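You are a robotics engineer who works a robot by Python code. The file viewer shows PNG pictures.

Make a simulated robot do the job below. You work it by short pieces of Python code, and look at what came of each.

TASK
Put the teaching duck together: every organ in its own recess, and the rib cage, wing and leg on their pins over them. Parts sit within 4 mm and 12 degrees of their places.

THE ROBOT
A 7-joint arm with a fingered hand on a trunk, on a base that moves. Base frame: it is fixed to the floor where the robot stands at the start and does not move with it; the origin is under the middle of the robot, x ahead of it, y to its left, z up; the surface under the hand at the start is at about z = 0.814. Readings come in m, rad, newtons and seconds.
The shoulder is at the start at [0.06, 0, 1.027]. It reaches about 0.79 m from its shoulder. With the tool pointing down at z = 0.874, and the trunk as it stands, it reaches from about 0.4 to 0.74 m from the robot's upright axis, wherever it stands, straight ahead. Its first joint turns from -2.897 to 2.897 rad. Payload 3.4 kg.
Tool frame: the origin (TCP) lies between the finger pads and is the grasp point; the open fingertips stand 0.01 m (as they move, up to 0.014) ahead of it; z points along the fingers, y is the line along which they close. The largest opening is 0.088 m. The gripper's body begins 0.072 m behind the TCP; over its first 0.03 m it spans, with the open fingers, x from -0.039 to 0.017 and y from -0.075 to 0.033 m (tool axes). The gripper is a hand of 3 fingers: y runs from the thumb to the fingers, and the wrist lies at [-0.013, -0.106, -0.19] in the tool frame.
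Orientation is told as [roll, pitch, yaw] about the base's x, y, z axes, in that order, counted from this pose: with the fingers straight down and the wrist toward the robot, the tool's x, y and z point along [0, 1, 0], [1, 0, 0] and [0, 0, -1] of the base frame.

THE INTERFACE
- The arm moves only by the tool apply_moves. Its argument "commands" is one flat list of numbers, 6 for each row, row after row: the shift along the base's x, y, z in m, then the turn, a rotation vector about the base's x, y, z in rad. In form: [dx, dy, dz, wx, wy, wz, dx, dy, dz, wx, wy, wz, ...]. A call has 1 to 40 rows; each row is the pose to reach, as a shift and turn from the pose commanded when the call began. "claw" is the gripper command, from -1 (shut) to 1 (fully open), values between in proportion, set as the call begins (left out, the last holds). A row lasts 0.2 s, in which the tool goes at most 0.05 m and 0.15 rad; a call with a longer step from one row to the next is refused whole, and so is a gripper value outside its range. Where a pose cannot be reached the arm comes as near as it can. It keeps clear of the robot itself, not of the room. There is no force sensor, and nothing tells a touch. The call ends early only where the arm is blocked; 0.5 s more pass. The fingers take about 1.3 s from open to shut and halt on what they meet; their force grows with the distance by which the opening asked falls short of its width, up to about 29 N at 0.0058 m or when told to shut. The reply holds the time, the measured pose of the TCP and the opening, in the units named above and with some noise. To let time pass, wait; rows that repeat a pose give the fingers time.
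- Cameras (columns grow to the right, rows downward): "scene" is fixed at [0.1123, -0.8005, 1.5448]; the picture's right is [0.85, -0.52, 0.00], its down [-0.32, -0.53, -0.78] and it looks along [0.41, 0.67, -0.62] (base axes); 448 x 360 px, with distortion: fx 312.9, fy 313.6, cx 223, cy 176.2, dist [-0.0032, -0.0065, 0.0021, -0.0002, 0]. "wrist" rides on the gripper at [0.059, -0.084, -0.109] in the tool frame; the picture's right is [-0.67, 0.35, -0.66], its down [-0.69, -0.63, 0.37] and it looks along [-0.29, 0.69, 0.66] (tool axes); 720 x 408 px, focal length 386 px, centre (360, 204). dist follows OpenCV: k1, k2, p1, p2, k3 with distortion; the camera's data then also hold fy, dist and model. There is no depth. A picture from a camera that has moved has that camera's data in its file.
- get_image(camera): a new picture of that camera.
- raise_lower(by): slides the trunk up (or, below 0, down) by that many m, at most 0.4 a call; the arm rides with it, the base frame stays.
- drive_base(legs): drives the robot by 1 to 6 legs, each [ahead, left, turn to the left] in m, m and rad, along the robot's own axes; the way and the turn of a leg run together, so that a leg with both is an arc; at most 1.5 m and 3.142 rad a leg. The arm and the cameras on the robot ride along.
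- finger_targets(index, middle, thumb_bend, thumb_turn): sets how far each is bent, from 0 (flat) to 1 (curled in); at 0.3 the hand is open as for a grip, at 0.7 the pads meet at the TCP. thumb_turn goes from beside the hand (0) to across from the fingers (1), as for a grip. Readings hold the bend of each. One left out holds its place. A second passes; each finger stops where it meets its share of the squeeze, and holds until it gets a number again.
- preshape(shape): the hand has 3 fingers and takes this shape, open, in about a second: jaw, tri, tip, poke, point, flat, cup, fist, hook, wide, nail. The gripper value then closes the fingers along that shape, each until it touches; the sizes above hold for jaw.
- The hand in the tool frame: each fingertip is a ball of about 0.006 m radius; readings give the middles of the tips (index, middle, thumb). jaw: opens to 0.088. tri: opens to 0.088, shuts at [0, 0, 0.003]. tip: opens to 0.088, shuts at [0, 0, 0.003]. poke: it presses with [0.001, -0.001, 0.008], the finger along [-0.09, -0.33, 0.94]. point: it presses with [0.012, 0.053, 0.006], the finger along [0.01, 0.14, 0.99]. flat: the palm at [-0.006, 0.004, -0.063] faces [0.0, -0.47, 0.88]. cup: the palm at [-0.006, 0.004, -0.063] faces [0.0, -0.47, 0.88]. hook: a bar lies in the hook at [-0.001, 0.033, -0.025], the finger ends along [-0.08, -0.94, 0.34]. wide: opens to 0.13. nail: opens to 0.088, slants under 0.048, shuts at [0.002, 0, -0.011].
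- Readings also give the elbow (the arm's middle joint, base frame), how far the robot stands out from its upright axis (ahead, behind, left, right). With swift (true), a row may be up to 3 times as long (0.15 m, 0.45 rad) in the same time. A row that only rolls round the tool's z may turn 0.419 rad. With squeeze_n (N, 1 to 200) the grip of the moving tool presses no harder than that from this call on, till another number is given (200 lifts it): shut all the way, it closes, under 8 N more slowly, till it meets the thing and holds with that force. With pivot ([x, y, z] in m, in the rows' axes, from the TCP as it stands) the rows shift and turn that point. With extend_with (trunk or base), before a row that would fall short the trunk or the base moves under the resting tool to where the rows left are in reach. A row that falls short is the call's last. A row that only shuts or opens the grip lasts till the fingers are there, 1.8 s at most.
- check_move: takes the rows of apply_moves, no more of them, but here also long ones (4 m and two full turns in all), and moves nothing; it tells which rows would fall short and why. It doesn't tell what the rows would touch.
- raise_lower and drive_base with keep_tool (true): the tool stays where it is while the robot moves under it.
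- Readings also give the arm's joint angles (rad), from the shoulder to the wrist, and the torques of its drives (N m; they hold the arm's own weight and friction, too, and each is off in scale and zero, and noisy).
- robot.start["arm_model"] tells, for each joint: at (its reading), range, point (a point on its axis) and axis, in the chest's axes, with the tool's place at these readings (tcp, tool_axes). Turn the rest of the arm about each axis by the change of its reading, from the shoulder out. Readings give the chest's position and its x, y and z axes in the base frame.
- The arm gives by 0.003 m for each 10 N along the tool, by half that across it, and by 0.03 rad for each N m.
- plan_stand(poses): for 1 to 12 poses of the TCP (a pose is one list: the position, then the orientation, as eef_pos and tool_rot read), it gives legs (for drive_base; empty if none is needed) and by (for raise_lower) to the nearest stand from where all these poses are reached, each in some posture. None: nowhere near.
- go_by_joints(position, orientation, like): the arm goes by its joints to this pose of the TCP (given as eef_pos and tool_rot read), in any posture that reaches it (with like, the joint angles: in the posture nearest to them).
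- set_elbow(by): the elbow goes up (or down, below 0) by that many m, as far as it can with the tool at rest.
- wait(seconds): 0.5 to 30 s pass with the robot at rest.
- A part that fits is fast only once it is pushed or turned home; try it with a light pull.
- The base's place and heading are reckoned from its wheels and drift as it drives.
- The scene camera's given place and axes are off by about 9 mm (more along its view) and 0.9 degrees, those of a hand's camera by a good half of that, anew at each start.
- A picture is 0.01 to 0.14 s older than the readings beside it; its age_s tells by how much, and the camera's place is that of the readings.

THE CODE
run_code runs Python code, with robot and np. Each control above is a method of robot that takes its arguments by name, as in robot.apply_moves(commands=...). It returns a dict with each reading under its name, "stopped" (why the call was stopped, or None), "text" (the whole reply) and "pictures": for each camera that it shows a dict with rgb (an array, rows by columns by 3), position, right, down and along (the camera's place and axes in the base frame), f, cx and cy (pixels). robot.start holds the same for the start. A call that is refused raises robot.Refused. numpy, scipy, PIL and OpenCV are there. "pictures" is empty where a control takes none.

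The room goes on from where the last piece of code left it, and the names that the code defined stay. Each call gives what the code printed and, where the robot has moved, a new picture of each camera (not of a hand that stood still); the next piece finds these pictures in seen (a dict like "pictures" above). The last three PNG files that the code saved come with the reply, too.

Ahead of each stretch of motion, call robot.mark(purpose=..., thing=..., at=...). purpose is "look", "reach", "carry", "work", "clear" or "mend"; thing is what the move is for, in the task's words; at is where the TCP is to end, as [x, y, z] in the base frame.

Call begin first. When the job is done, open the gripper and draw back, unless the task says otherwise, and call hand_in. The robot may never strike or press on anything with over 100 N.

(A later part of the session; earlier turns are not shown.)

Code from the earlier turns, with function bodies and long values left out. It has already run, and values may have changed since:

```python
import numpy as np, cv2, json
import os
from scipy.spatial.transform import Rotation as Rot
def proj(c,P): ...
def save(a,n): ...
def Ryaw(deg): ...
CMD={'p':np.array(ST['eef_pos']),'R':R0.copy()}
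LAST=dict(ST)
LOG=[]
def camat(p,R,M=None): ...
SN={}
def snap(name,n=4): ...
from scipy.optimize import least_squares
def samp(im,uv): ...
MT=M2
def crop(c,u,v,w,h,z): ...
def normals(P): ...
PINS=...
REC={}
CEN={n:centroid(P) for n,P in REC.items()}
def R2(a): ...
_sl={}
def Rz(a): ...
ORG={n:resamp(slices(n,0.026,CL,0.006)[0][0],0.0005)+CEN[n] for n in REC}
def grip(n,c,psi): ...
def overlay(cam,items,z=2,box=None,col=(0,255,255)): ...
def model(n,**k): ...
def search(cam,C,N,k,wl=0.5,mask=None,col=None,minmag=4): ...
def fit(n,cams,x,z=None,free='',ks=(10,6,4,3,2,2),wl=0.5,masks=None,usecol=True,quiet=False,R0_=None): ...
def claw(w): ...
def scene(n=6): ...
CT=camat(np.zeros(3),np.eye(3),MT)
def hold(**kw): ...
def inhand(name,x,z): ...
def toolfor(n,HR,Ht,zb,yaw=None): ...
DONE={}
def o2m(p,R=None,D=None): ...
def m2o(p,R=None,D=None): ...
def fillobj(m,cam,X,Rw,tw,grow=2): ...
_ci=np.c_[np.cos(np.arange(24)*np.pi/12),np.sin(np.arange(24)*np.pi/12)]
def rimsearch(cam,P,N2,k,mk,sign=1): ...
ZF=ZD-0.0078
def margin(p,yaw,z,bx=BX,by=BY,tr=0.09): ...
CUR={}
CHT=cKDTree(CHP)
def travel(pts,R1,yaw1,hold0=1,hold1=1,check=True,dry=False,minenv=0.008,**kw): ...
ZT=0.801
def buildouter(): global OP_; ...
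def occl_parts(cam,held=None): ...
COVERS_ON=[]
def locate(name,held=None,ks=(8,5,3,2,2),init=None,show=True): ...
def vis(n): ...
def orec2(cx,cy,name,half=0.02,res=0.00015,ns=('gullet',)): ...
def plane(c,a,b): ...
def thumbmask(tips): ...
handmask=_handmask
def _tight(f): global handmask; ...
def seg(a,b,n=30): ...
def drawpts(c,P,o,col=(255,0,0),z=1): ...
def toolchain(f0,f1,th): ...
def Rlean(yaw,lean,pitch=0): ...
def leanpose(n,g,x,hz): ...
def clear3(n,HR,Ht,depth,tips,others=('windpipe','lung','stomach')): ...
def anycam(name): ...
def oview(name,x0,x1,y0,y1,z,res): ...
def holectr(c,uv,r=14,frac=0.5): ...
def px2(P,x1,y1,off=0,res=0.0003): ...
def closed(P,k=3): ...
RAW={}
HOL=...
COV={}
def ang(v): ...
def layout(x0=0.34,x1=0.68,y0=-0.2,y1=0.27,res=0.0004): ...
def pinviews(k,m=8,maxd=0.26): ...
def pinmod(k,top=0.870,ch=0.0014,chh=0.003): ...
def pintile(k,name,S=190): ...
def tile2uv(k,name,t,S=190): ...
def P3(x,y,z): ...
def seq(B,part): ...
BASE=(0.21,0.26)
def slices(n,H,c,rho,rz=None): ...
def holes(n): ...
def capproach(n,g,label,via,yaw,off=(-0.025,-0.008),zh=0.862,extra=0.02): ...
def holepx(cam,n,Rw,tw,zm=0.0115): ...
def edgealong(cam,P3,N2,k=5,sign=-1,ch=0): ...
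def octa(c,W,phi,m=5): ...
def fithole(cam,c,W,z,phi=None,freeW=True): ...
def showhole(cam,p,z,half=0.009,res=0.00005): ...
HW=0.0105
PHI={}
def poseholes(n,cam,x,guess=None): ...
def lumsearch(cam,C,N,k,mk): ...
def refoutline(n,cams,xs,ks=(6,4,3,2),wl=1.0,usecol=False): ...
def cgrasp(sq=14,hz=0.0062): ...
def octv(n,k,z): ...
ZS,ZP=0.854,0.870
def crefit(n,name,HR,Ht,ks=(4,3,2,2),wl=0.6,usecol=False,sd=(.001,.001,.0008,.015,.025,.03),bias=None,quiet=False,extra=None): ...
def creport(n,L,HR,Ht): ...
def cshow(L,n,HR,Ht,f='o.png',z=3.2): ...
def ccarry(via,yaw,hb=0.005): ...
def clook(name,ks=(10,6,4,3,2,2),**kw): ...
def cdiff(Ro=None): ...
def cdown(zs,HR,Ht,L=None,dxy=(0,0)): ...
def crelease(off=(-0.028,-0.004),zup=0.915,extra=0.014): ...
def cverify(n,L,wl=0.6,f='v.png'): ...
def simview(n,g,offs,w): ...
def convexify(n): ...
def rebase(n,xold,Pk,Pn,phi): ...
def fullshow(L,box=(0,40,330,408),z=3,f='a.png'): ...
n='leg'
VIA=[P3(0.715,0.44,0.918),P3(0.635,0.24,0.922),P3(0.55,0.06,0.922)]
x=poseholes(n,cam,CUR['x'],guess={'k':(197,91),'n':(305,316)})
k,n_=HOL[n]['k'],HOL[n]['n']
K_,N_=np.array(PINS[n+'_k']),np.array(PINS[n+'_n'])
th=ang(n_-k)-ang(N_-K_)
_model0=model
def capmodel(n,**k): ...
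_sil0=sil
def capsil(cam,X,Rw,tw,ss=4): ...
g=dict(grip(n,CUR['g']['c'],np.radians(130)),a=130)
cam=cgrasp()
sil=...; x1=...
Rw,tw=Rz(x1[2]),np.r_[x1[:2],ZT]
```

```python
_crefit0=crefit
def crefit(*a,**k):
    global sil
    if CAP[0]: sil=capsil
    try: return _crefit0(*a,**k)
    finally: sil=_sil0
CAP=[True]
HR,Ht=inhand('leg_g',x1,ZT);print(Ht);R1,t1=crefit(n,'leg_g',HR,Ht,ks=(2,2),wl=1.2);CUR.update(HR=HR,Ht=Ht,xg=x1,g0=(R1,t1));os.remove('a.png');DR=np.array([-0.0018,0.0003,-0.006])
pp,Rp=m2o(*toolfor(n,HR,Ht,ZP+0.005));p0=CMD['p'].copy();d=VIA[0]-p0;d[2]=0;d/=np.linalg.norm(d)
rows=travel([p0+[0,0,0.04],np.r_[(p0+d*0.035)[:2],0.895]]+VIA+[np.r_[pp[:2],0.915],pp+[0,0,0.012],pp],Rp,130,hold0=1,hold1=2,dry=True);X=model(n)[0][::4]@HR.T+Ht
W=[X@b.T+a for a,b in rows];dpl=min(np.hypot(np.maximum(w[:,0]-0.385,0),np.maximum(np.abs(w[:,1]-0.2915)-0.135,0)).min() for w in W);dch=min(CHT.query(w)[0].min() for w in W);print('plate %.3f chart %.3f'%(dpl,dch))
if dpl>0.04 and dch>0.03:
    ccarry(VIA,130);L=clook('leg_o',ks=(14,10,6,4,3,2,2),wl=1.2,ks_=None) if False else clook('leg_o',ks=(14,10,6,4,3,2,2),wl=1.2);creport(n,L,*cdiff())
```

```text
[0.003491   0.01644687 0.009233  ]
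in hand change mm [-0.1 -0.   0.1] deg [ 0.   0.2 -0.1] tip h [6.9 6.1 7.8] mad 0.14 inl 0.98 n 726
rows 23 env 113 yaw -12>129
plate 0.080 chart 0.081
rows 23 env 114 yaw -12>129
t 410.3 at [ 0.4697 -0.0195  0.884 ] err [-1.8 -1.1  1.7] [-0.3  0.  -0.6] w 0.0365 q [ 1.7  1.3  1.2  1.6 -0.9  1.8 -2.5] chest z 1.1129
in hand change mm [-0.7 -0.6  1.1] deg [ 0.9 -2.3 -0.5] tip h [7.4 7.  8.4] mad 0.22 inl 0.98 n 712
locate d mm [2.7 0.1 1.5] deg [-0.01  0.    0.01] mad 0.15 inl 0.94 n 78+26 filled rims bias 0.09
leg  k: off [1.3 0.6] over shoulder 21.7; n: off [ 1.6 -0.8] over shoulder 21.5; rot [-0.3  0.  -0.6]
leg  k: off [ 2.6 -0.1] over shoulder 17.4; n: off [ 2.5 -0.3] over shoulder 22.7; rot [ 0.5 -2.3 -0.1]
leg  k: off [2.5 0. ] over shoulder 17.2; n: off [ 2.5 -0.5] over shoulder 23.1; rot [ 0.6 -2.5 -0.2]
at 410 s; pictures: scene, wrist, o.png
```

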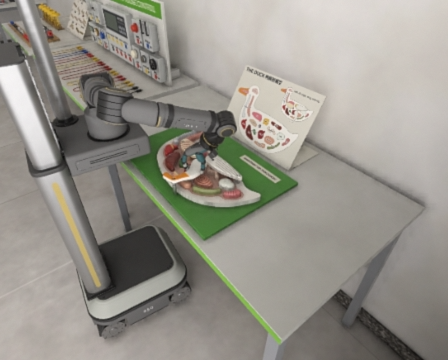

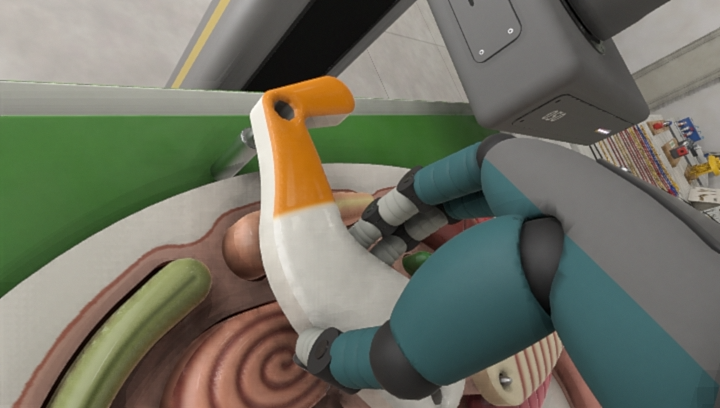

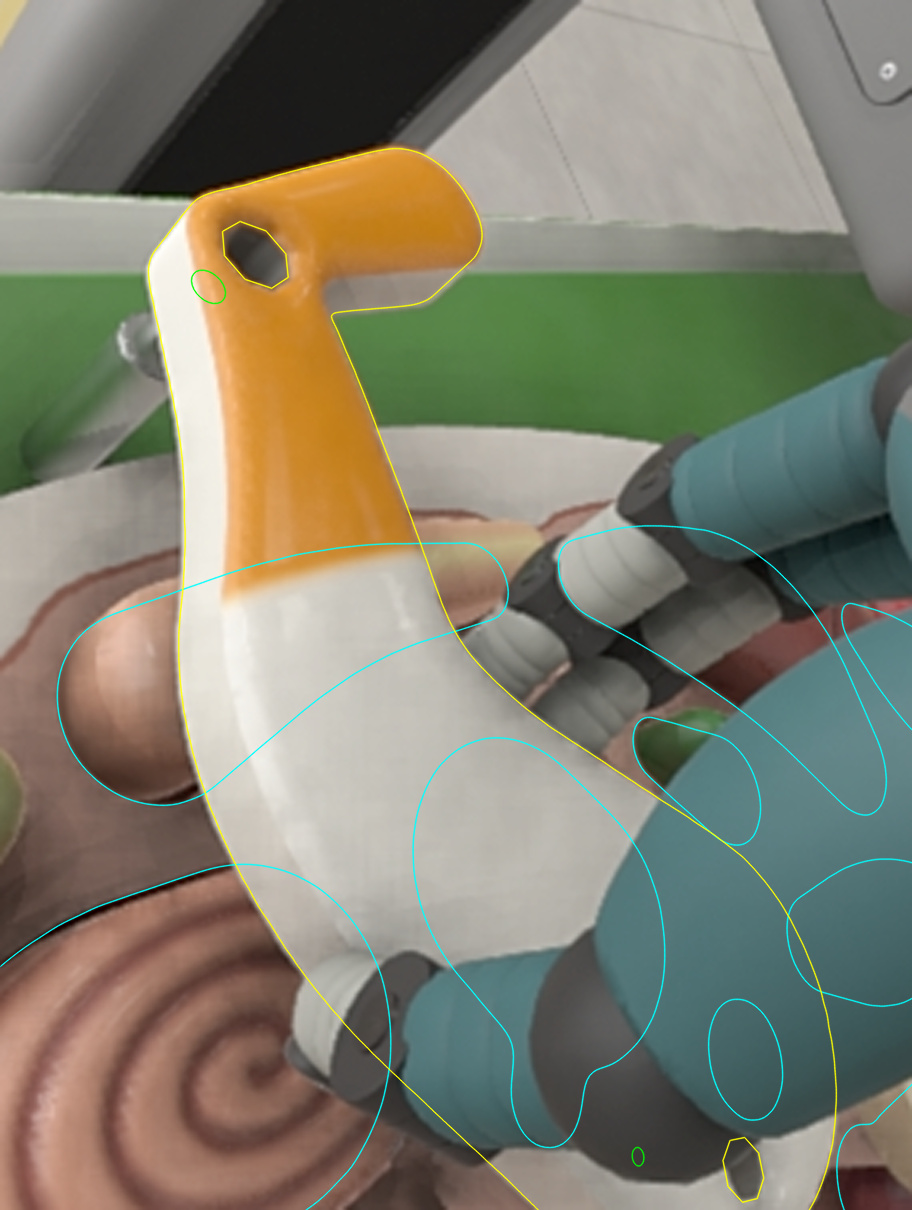

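```python
sols=[]
for cap in (True,False):
    CAP[0]=cap;R_,t_=CUR['re']
    for i in range(2):R_,t_=crefit(n,'leg_o',R_,t_,ks=(2,2),wl=1.2,sd=(.002,.002,.002,.04,.04,.04),quiet=i==0)
    creport(n,L,R_,t_);sols.append((R_,t_))
CAP[0]=True;print(LAST['fingertips'])
o=dict(L);o['rgb']=(255*(L['rgb']/255.)**0.8).astype(np.uint8);p=PINS['leg_k']
a=overlay(o,[(proj(L,np.c_[_ci*0.006+p,np.full(24,z)]),(255,255,0)) for z in (0.8535,0.8155)],8,(195,110,275,200))
p=PINS['rib_n'];b=overlay(o,[proj(L,pinmod('rib_n')[2]+np.r_[p,0]),(sil(L,*COVERS_ON[0])[0],(255,0,255))],8,(470,318,560,408))
save(np.hstack([a,b]),'a.png');fullshow(L,(0,130,520,408),2.5,'b.png');os.remove('o.png')
```

```text
in hand change mm [-0.  0.  0.] deg [-0.  0. -0.] tip h [7.4 7.  8.5] mad 0.22 inl 0.98 n 712
leg  k: off [ 2.6 -0.1] over shoulder 17.3; n: off [ 2.5 -0.2] over shoulder 22.7; rot [ 0.5 -2.3 -0.1]
in hand change mm [0. 0. 0.] deg [-0. -0.  0.] tip h [7.4 6.9 8.5] mad 0.23 inl 0.93 n 722
leg  k: off [ 2.4 -0. ] over shoulder 17.0; n: off [ 2.4 -0.9] over shoulder 23.0; rot [ 0.8 -2.5 -0.4]
[[0.0055, 0.0226, 0.0035], [-0.009, 0.0253, 0.0033], [0.0011, -0.0258, 0.0018]]
at 410 s; pictures: a.png, b.png
```

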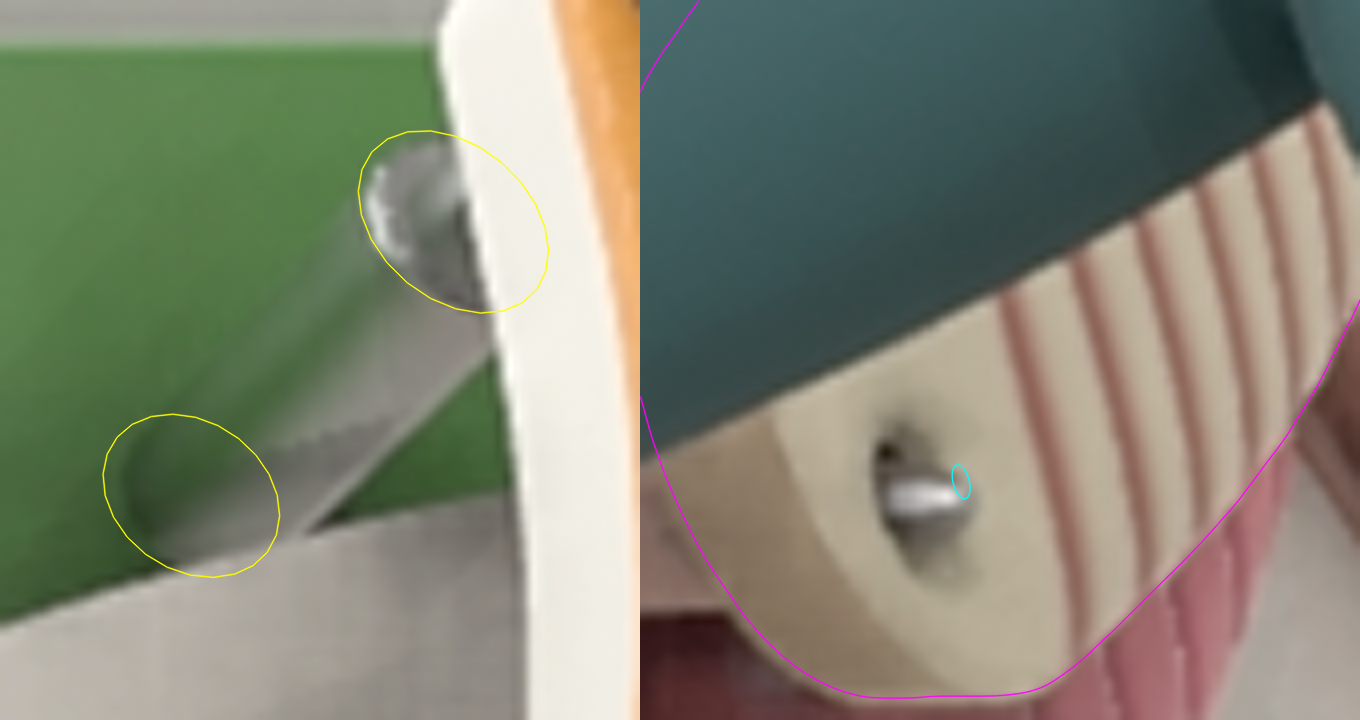

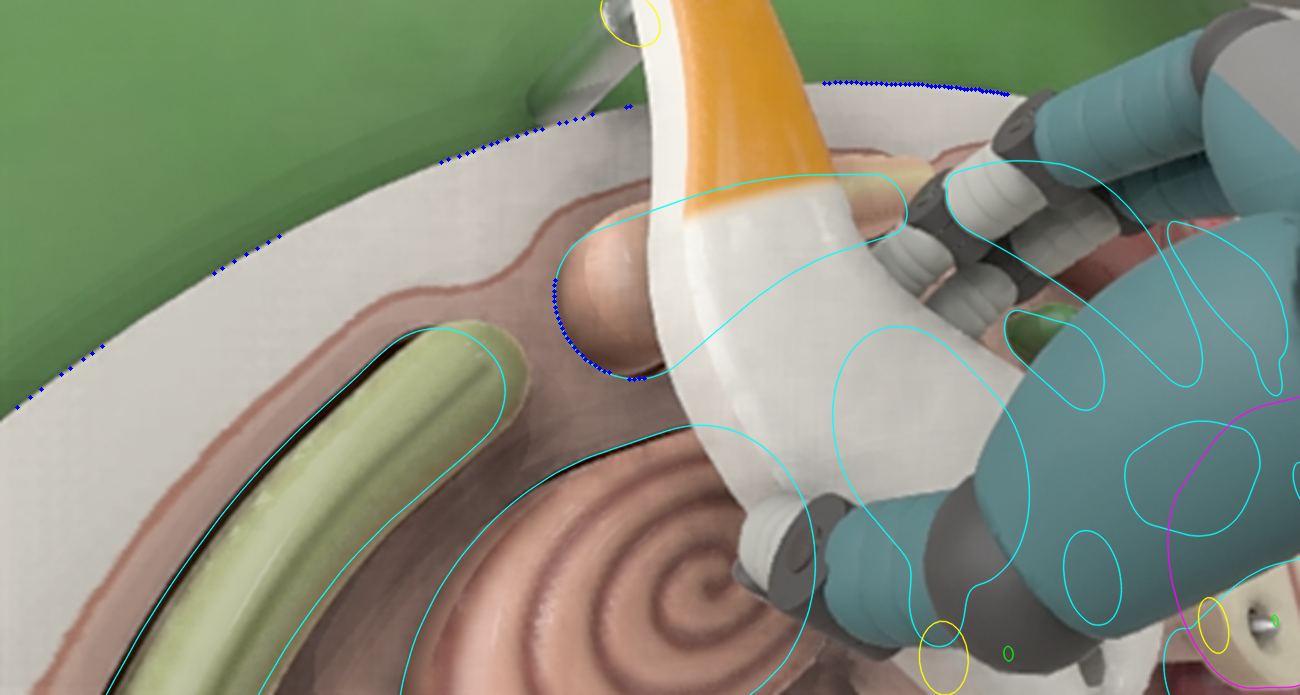

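```python
def relocate(L,marks,extra=('caeca','intestine'),held=None):
    p0,R0=L['tool'];pr_,Rr_=o2m(*SN[L['name']]['tp']);base=L['mask'].copy()
    if held: fillobj(base,CT,model(held[0]),held[1],held[2],5)
    def mk(d):
        c=camat(p0+d[:3],Rot.from_rotvec(d[3:]).as_matrix()@R0,MT);c['rgb']=L['rgb'];c['mask']=L['mask'];return c
    cur=[(OP_[:,:2],OP_[:,2:4],L['occ'])]
    for m in extra:
        P=REC[m];N=normals(P);k=(N@[-0.3,-0.95]>0.6) if m=='caeca' else (N@[-1,0]>0.85);cur.append((P[k],N[k],base))
    P=REC['pancreas'];N=normals(P);k=N@[0.5,-0.85]>0.6;cur.append((P[k],N[k],base));d=np.zeros(6)
    for k in (2.5,2):
        c=mk(d);S=[rimsearch(c,P,N,k,m,1) for P,N,m in cur];P3,N,E=[np.concatenate([s[i] for s in S]) for i in range(3)]
        def res(d):
            c=mk(d);return np.r_[((proj(c,P3)-E)*N).sum(1),np.concatenate([(proj(c,a)-b)*2.5 for a,b in marks]+[np.zeros(0)]),d/np.array([.01,.01,.001,.003,.003,.01])*1.5]
        so=least_squares(res,d,loss='soft_l1',f_scale=0.7,x_scale=0.001);d=so.x
    c=mk(d);c.update(tool=(p0+d[:3],Rot.from_rotvec(d[3:]).as_matrix()@R0),name=L['name'],occ=L['occ'],E=E);print('relocate',np.round(d[:3]*1e3,1),np.round(np.degrees(d[3:]),2),[len(s[0]) for s in S],'mad %.2f'%np.median(np.abs(so.fun[:len(P3)])),[np.round(proj(c,a)-b,1) for a,b in marks]);return c
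A=np.r_[PINS['leg_k'],0.8535];B=np.r_[PINS['rib_n'],0.870]
L2=relocate(L,[(A,proj(L,A)+[1.2,1.2]),(B,proj(L,B)+[0.5,2.0])],held=(n,*CUR['re']))
Rd,td=cdiff();creport(n,L2,Rd,td);fullshow(L2,(0,110,520,408),2.5,'b.png');os.remove('a.png')
```

```text
relocate [-0.1  0.5  0.3] [-0.53 -0.16  0.38] [77, 55, 28, 24] mad 0.13 [array([-0.8, -1.2]), array([ 0.2, -0.1])]
leg  k: off [ 2.5 -0.1] over shoulder 17.3; n: off [2.2 0.3] over shoulder 23.2; rot [ 0.1 -2.6  0.2]
at 410 s; pictures: b.png
```

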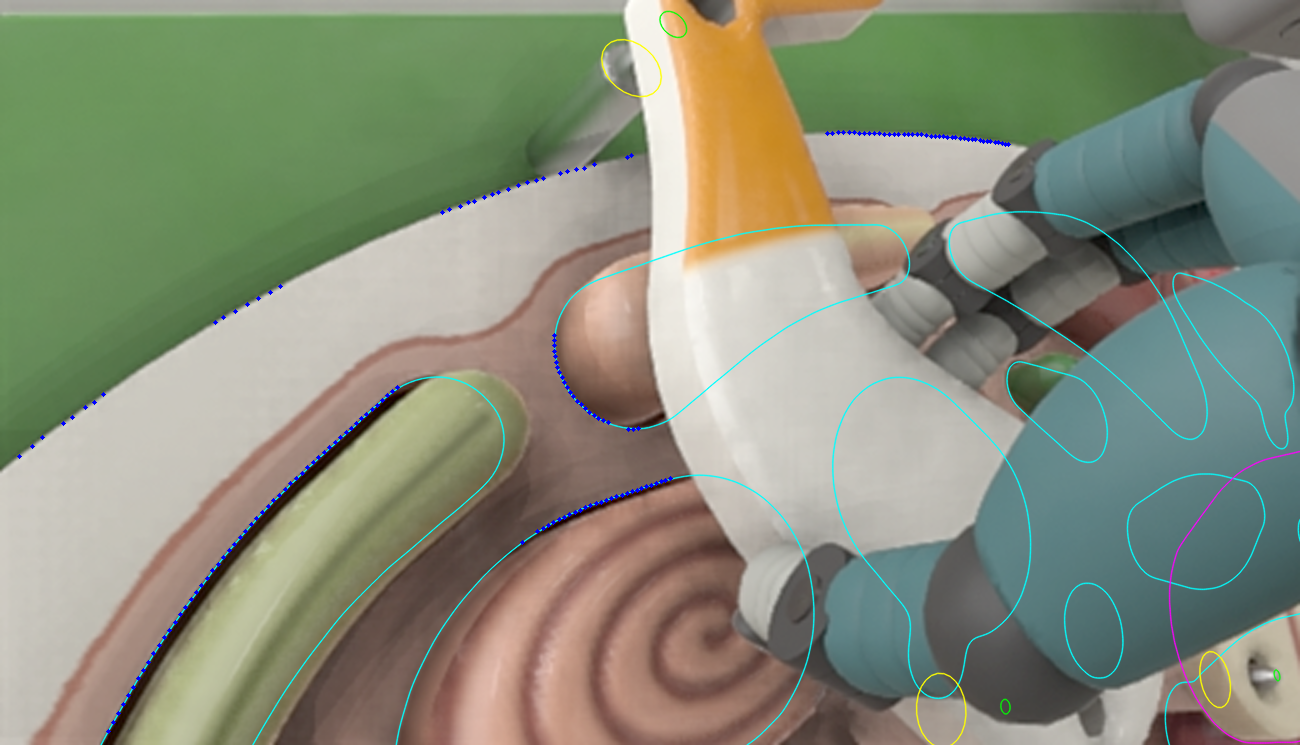

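```python
os.remove('b.png');cdown([ZP+0.004,ZP+0.003,ZP+0.0012,ZP-0.0018,ZP-0.005],Rd,td,L=L2,dxy=(0.0002,0.0001))
L=clook('leg_i',ks=(5,3,2,2),wl=1.2);L2=relocate(L,[],held=(n,*CUR['re']));creport(n,L2,*cdiff())
```

```text
t 411.8 at [ 0.467  -0.0205  0.8743] err [-2.8 -2.1  1.9] [-0.4  0.3 -0.5] w 0.0363 q [ 1.7  1.3  1.2  1.6 -1.   1.8 -2.5] chest z 1.1129
in hand change mm [-0.3  0.1  0.2] deg [ 0.3  0.5 -0.5] tip h [7.7 7.  7.9] mad 0.22 inl 0.97 n 715
locate d mm [3.6 0.6 1.5] deg [-0.01  0.   -0.07] mad 0.13 inl 0.89 n 72+20 filled rims bias 0.02
leg  k: off [-1.   0.8] over shoulder 15.8; n: off [-0.8 -0.8] over shoulder 9.1; rot [-0.5  2.9 -0.7]
leg  k: off [ 0.3 -0.4] over shoulder 11.5; n: off [0.1 0.3] over shoulder 9.6; rot [-0.3  0.8  0.3]
relocate [0.1 0.5 0.2] [-0.59  0.01  0.39] [71, 51, 26, 20] mad 0.13 []
leg  k: off [ 0.4 -0.3] over shoulder 11.6; n: off [0.1 0.9] over shoulder 9.9; rot [-0.7  0.6  0.6]
at 412 s; pictures: scene, wrist, o.png
```

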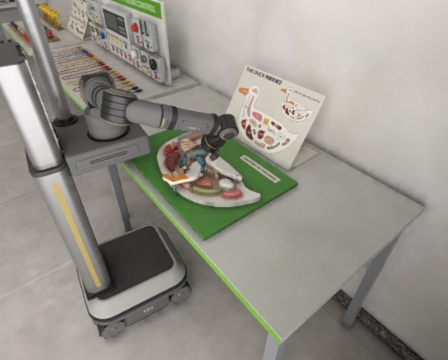

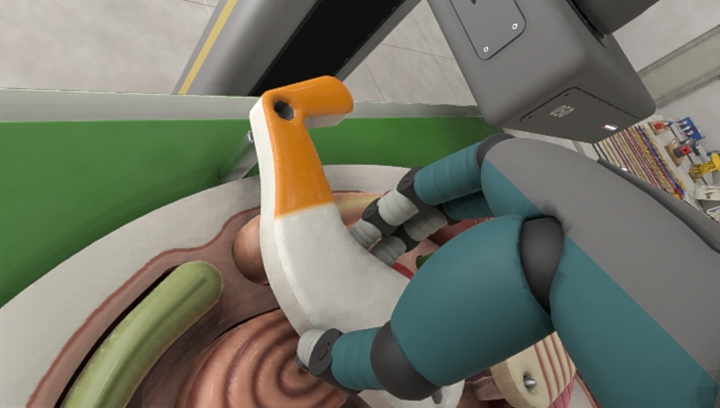

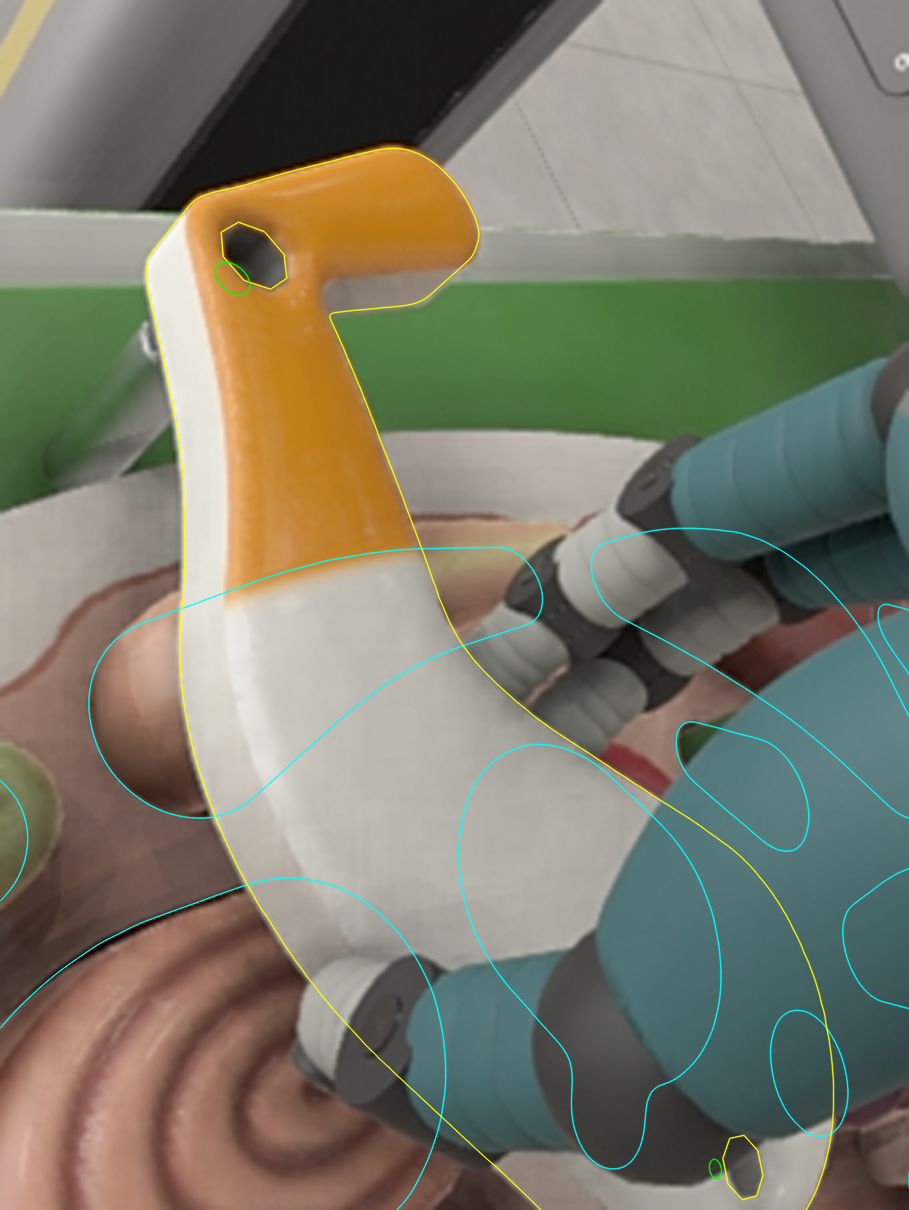

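```python
Rm_,tm=cdiff();Lm=dict(L);Lm['tool']=((L['tool'][0]+L2['tool'][0])/2,Rot.from_matrix([L['tool'][1],L2['tool'][1]]).mean().as_matrix())
cdown([ZP-0.008,ZP-0.012,ZS+0.0005,ZS-0.0015],Rm_,tm,L=Lm,dxy=(0.0002,0))
L=clook('leg_p',ks=(5,3,2,2),wl=1.2);L2=relocate(L,[],held=(n,*CUR['re']));creport(n,L2,*cdiff());print(LAST['joint torques'],LOG[-2]['joint torques'])
```

```text
t 412.8 at [ 0.4671 -0.021   0.8634] err [-2.5 -2.3  3.1] [-0.3  0.4 -0.2] w 0.0363 q [ 1.7  1.4  1.2  1.6 -1.   1.8 -2.5] chest z 1.113
in hand change mm [-0.2  0.2 -0.1] deg [-0.1 -0.1  0.3] tip h [7.6 6.9 7.9] mad 0.19 inl 0.94 n 716
locate d mm [2.6 0.9 1.3] deg [-0.01  0.    0.07] mad 0.15 inl 0.91 n 84+16 filled rims bias 0.16
leg  k: off [-1.8  0.6] over shoulder 3.9; n: off [-1.6 -1. ] over shoulder -1.7; rot [-0.1  2.5 -0.7]
leg  k: off [-0.4  0.1] over shoulder -0.3; n: off [-0.5  0.2] over shoulder -1.0; rot [0.2 0.3 0.1]
relocate [ 0.4 -0.   0.8] [-0.53  0.01  0.28] [85, 52, 20, 14] mad 0.12 []
leg  k: off [-0.1 -0.2] over shoulder 0.4; n: off [-0.2  0.2] over shoulder -0.1; rot [-0.2  0.2  0.2]
[-0.62, -9.23, 4.64, -2.07, -0.11, 0.22, -0.05] [-0.57, -9.43, 5.22, -1.24, 0.28, 0.52, 0.02]
at 413 s; pictures: scene, wrist, o.png
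```

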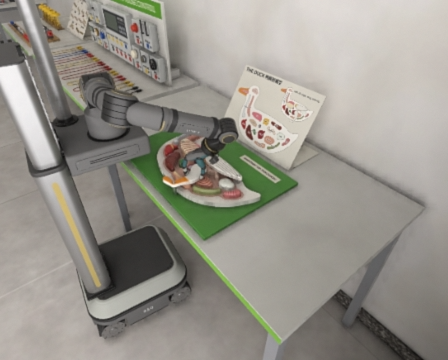

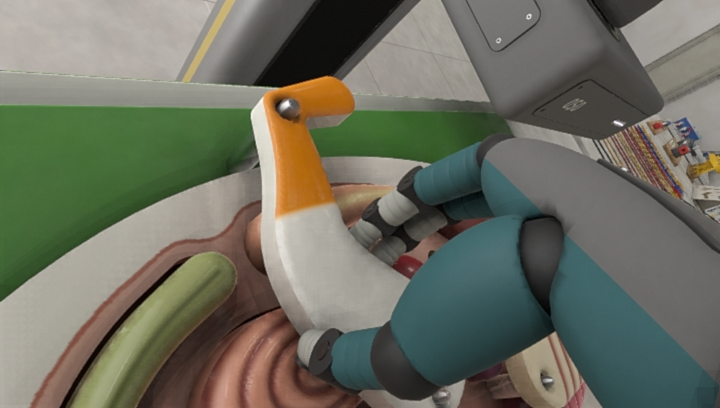

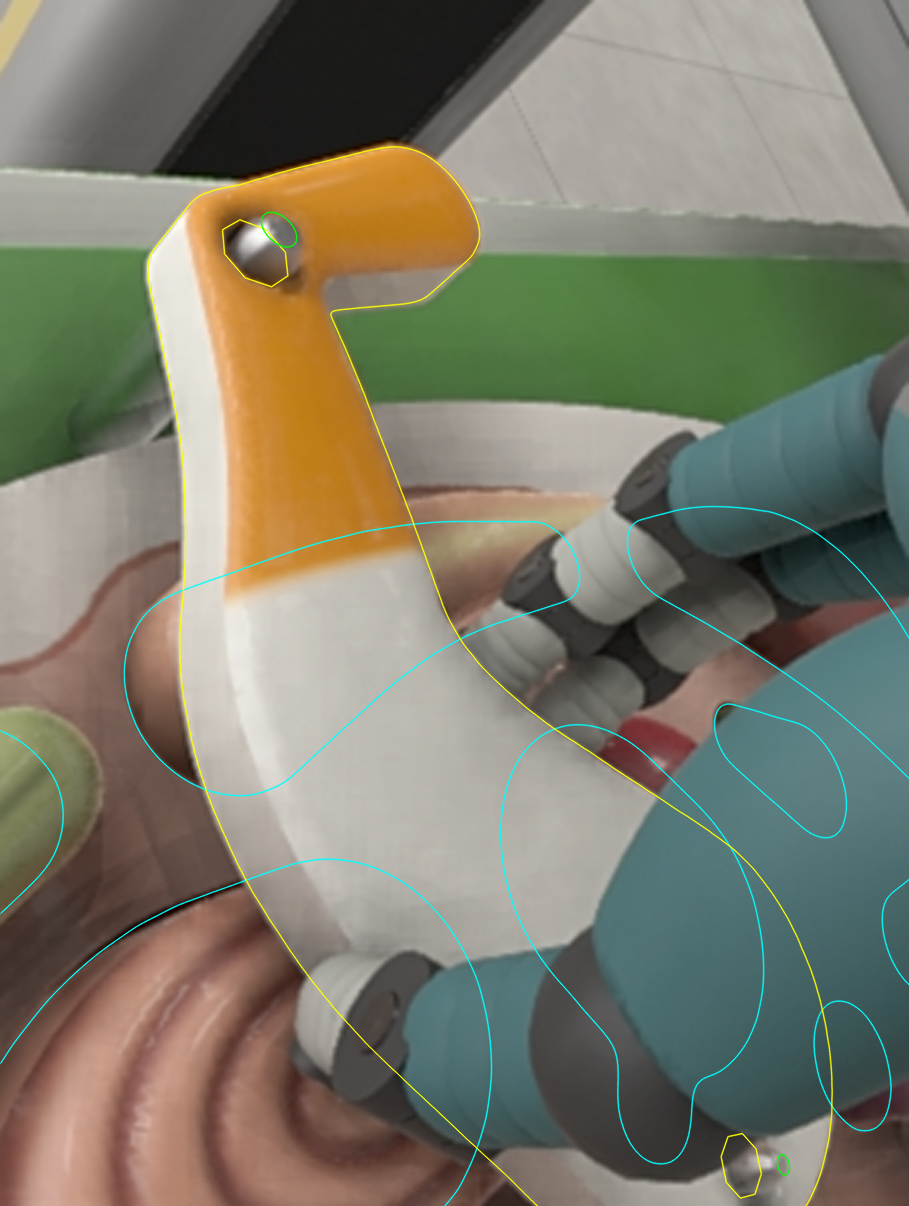

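```python
os.remove('o.png');mk_=handmask([[0.005,0.036,0.003],[-0.009,0.036,0.003],[0,-0.036,0.002]]);PTS=np.vstack([np.c_[ORG[m][::20],np.full(len(ORG[m][::20]),0.85)] for m in ORG]);res=[]
for yw in (70,85,100,115,130):
  for x_ in (0.50,0.55,0.60,0.65):
    for y_ in (-0.12,-0.08,-0.04,0.0,0.04):
      for z_ in (1.0,1.05,1.10):
        if margin(np.array([x_,y_]),yw,z_,*BASE,0.087)<0.015: continue
        c=camat(P3(x_,y_,z_),Ryaw(yw),MT);uv=proj(c,PTS);ok=(uv[:,0]>3)&(uv[:,0]<716)&(uv[:,1]>3)&(uv[:,1]<404)&(samp(mk_,uv)<0.01);res.append((ok.mean(),yw,x_,y_,z_))
res.sort(key=lambda a:-a[0]+0.1*(a[4]-1));print(res[:8])
_,yw,x_,y_,z_=res[0];p0=CMD['p'].copy();pe=P3(x_,y_,z_)
rows=travel([p0+[0,0,0.035],pe],Ryaw(yw),yw,hold0=1,hold1=0,dry=True)
```

```text
[(np.float64(0.9793388429752066), 70, 0.5, -0.12, 1.05), (np.float64(0.9731404958677686), 70, 0.5, -0.12, 1.0), (np.float64(0.9338842975206612), 85, 0.55, -0.08, 1.0), (np.float64(0.9421487603305785), 70, 0.5, -0.08, 1.1), (np.float64(0.9359504132231405), 70, 0.5, -0.08, 1.05), (np.float64(0.9194214876033058), 70, 0.5, -0.08, 1.0), (np.float64(0.9152892561983471), 70, 0.55, -0.08, 1.05), (np.float64(0.9070247933884298), 70, 0.55, -0.08, 1.0)]
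rows 12 env 297 yaw 129>70
at 413 s; pictures: scene, wrist
```

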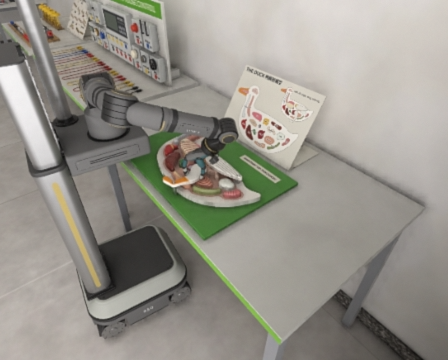

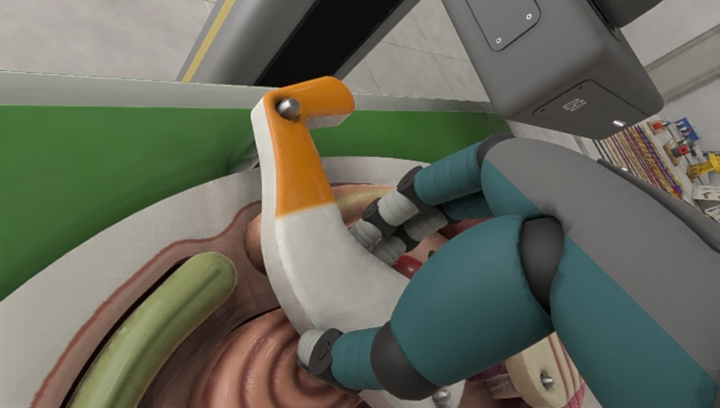

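```python
pe=P3(0.50,-0.12,1.01);robot.mark(purpose='clear',thing='leg',at=[float(a) for a in pe])
hold(claw=claw(0.060))
travel([p0+[0,0,0.045],pe],Ryaw(72),72,hold0=1,hold1=0)
COVERS_ON.append((model('leg'),np.eye(3),np.r_[CEN['leg'],ZS]));snap('end',8);L=locate('end',ks=(8,5,3,2,2))
its=[]
for m in DONE:
    its.append(proj(L,np.c_[ORG[m],np.full(len(ORG[m]),ZF+0.0178)]))
for X,R,t in COVERS_ON: its.append((sil(L,X,R,t)[0],(255,0,255)))
save(overlay(L,its,2.6,(0,0,540,408)),'a.png');save(crop(L,0,0,540,408,2.6),'b.png')
sc=scene(8);save(cv2.resize(sc['rgb'],None,fx=3,fy=3,interpolation=cv2.INTER_CUBIC),'sc.png')
```

```text
t 414.1 at [ 0.4665 -0.0194  0.8624] err [-3.1 -0.7  2.1] [-0.4  0.6 -0.2] w 0.0613 q [ 1.7  1.4  1.2  1.6 -1.   1.8 -2.5] chest z 1.1129
rows 12 env 297 yaw 129>72
t 416.9 at [ 0.4972 -0.1218  1.0118] err [-2.8 -1.8  1.8] [ 0.1  0.5 -0.4] w 0.0614 q [ 1.7  1.2  1.3  1.  -0.5  1.8 -1.9] chest z 1.1112
locate d mm [ 2.9 -0.5  1.6] deg [ 0.   -0.02  0.06] mad 0.09 inl 0.98 n 205+0 filled rims bias 0.00
at 417 s; pictures: scene, wrist, a.png, b.png, sc.png
```

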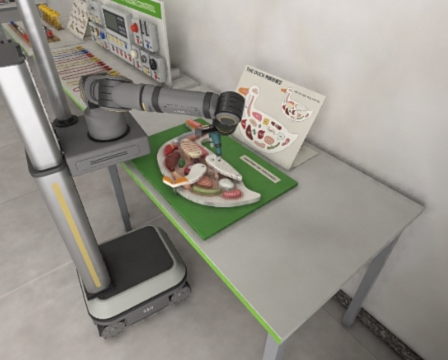

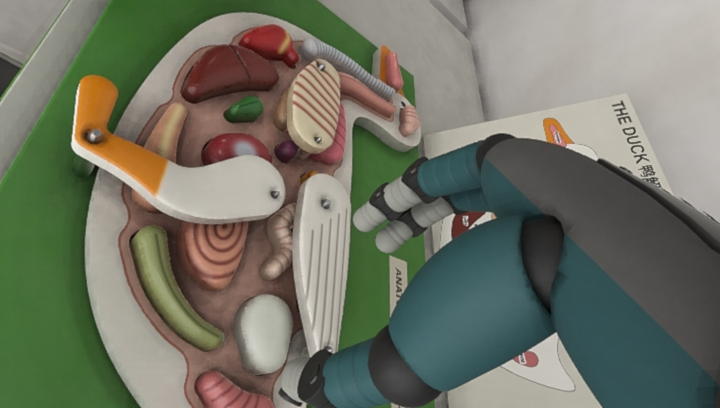

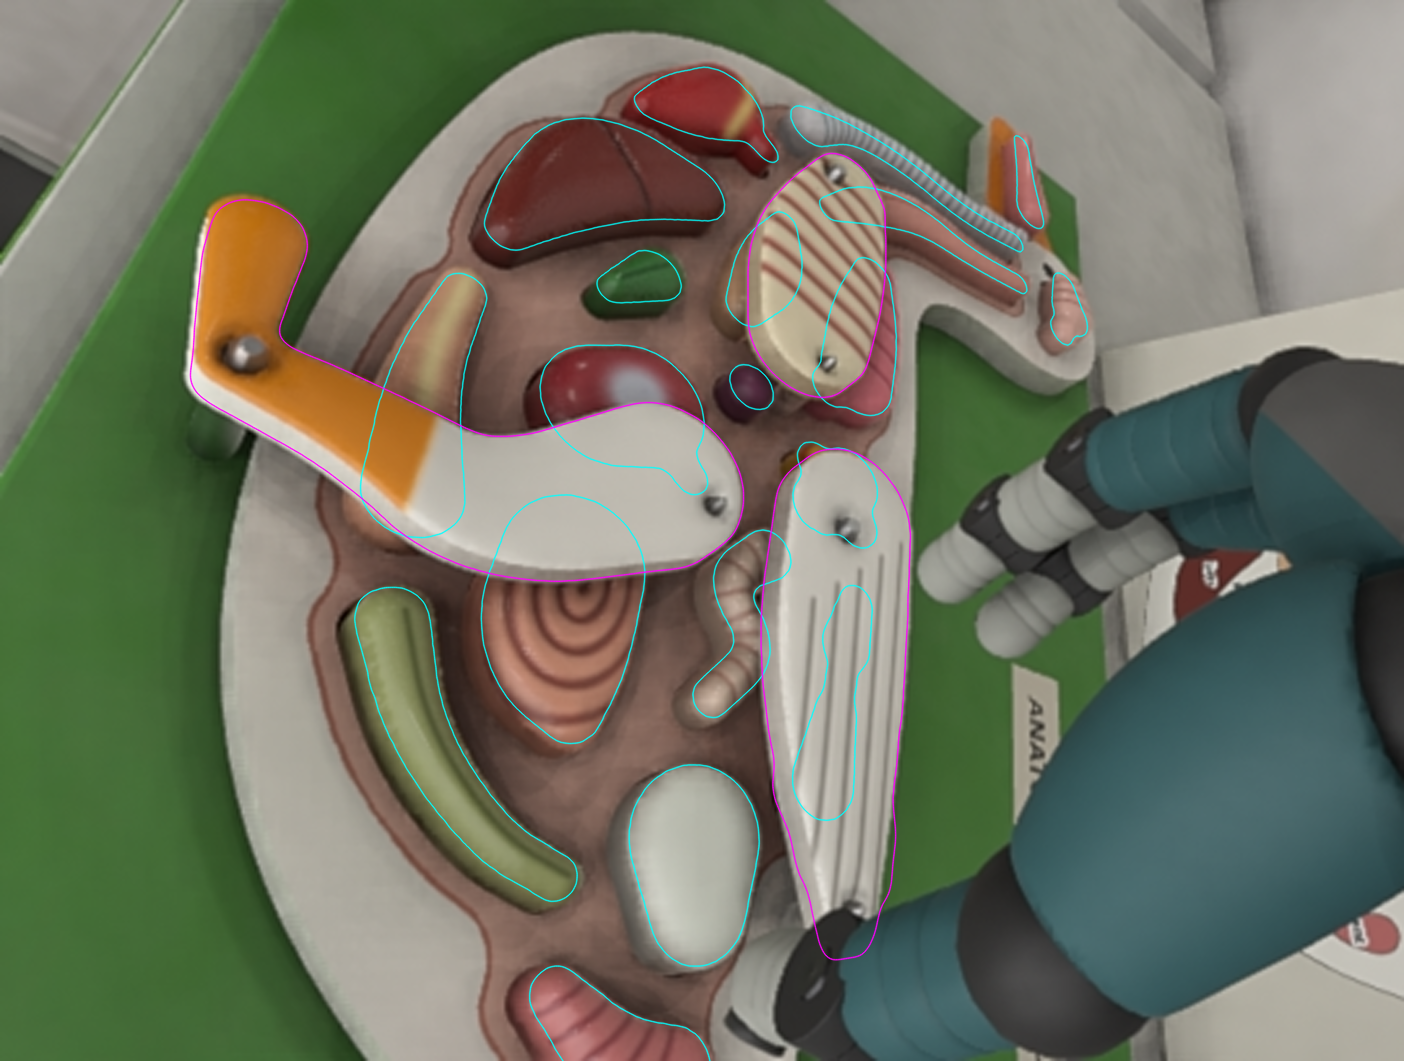

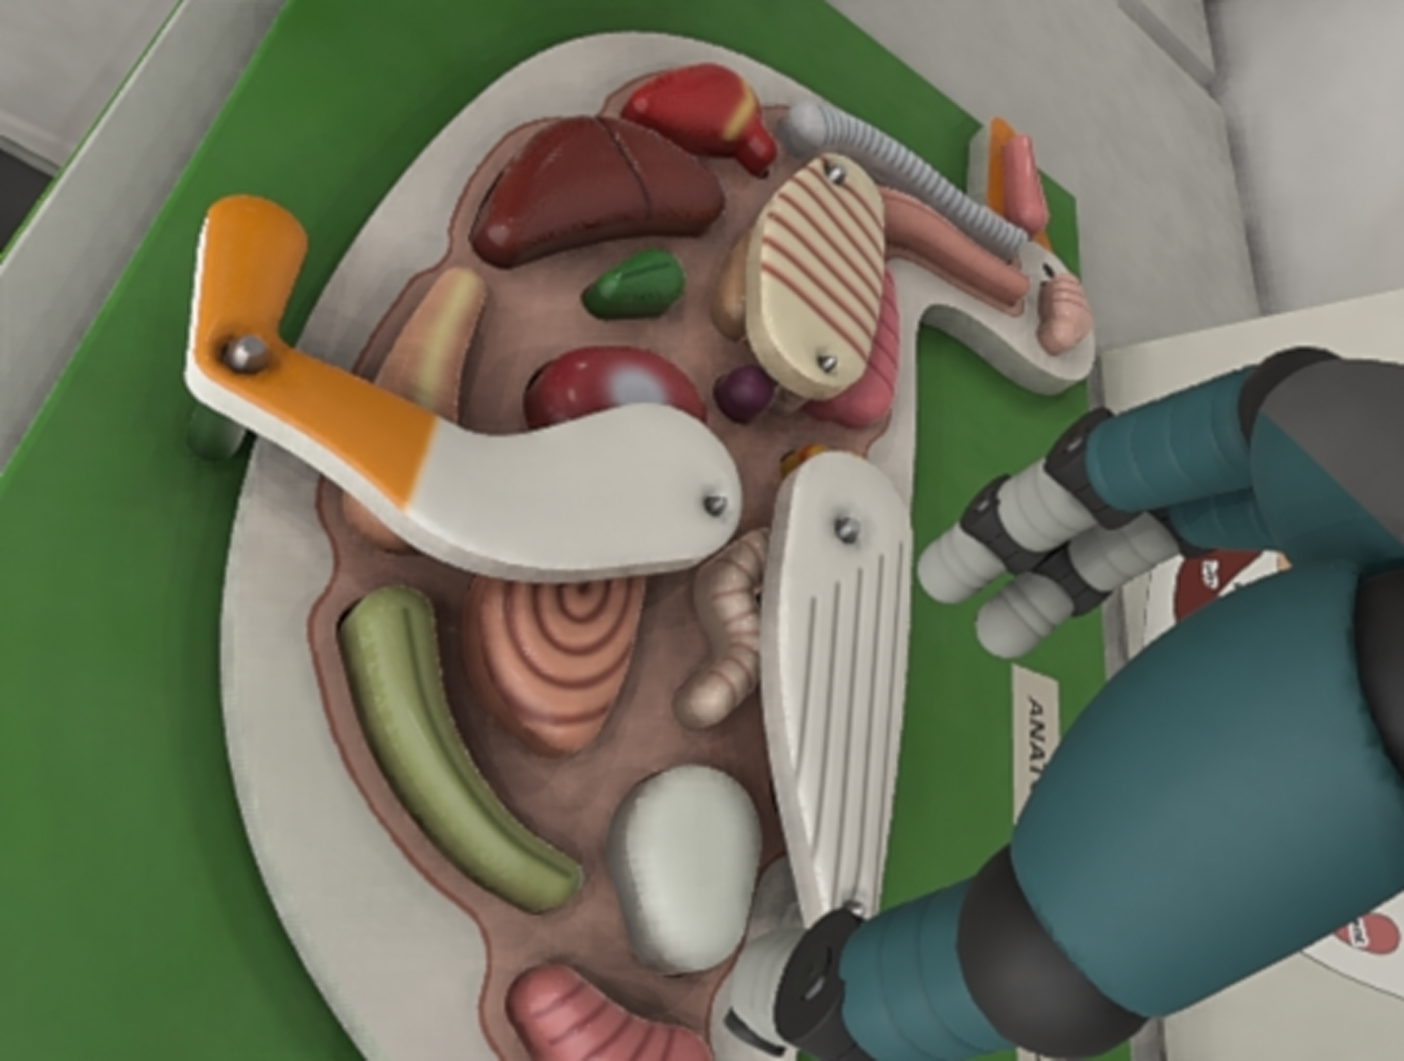

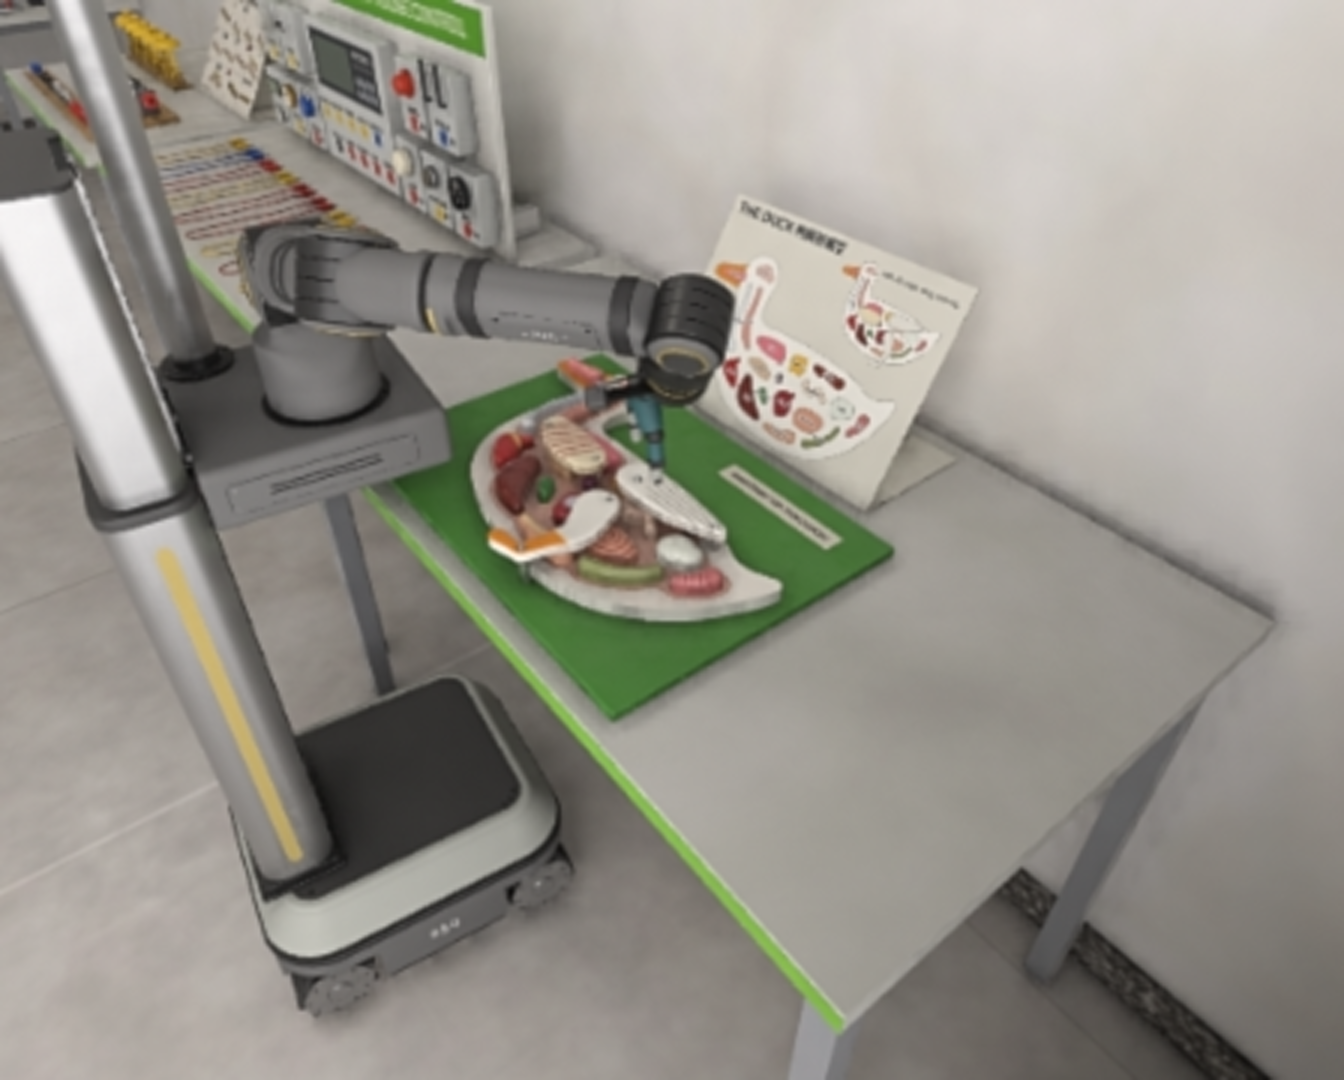

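```python
CAP[0]=False
for c_ in ('rib','wing','leg'):
    q,Q=L['tool'];R,t=crefit(c_,'end',Q.T,Q.T@(np.r_[CEN[c_],ZS]-q),ks=(3,2,2),wl=1.0,sd=(.0007,.0007,.002,.015,.02,.015),extra=L['mask'],quiet=True);creport(c_,L,R,t)
base,parts=occl_parts(L)
for m in DONE:
    mk=base.copy()
    for o_ in DONE:
        if o_!=m and np.linalg.norm(CEN[o_]-L['position'][:2])<np.linalg.norm(CEN[m]-L['position'][:2]): mk|=cv2.erode(parts[o_],np.ones((3,3),np.uint8))
    C,N,XS=sil(L,model(m),np.eye(3),np.r_[CEN[m],ZF]);E,ok,b=search(L,C,N,4,1.2 if m in('egg','windpipe','oviduct','brain') else 0.6,mk,None);ok&=XS[:,2]>0.011
    d=np.linalg.norm(np.r_[CEN[m],0.85]-L['position'])/386*1e3;o=((E-C)*N).sum(1)[ok]*d
    print('%-10s'%m,'edge offsets mm: median %.1f, 80%% within %.1f (n %d)'%(np.median(o),np.percentile(np.abs(o),80),len(o)) if len(o)>10 else 'under a cover')
print(len(DONE),LAST['width'],LAST['eef_pos'])
for f in('a.png','b.png','sc.png'):os.remove(f)
```

```text
rib  k: off [-0.5 -0.5] over shoulder -0.1; n: off [-0.2 -0.5] over shoulder -0.1; rot [-0.  -0.1  0.2]
wing  k: off [ 0.2 -1.5] over shoulder 0.8; n: off [-1.4 -1.8] over shoulder 0.7; rot [-0.   0.4 -0.7]
leg  k: off [-0.7 -1.4] over shoulder 1.6; n: off [-0.7 -1.3] over shoulder 0.7; rot [-0.2  0.3  0. ]
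spleen     edge offsets mm: median -0.5, 80% within 0.8 (n 11)
ovary      under a cover
caeca      edge offsets mm: median 0.9, 80% within 1.1 (n 186)
kidney     under a cover
gall       edge offsets mm: median 0.0, 80% within 0.7 (n 63)
gizzard    edge offsets mm: median -0.6, 80% within 0.8 (n 77)
heart      edge offsets mm: median 0.7, 80% within 1.6 (n 96)
stomach    under a cover
tongue     edge offsets mm: median -1.0, 80% within 1.6 (n 54)
windpipe   edge offsets mm: median 0.6, 80% within 1.4 (n 125)
lung       edge offsets mm: median 0.4, 80% within 0.7 (n 51)
liver      edge offsets mm: median 0.0, 80% within 1.1 (n 126)
brain      edge offsets mm: median 0.3, 80% within 1.0 (n 44)
oviduct    edge offsets mm: median 0.8, 80% within 1.2 (n 23)
pancreas   edge offsets mm: median -0.8, 80% within 1.7 (n 100)
intestine  edge offsets mm: median 0.6, 80% within 1.0 (n 74)
cloaca     edge offsets mm: median 0.0, 80% within 0.2 (n 82)
egg        edge offsets mm: median -0.5, 80% within 0.8 (n 128)
gullet     edge offsets mm: median -0.7, 80% within 0.9 (n 77)
19 0.0614 [0.4972, -0.1218, 1.0118]
at 417 s; pictures: none, as the robot has not moved
```

Request:
hand_in()

```text
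Handed in.
```

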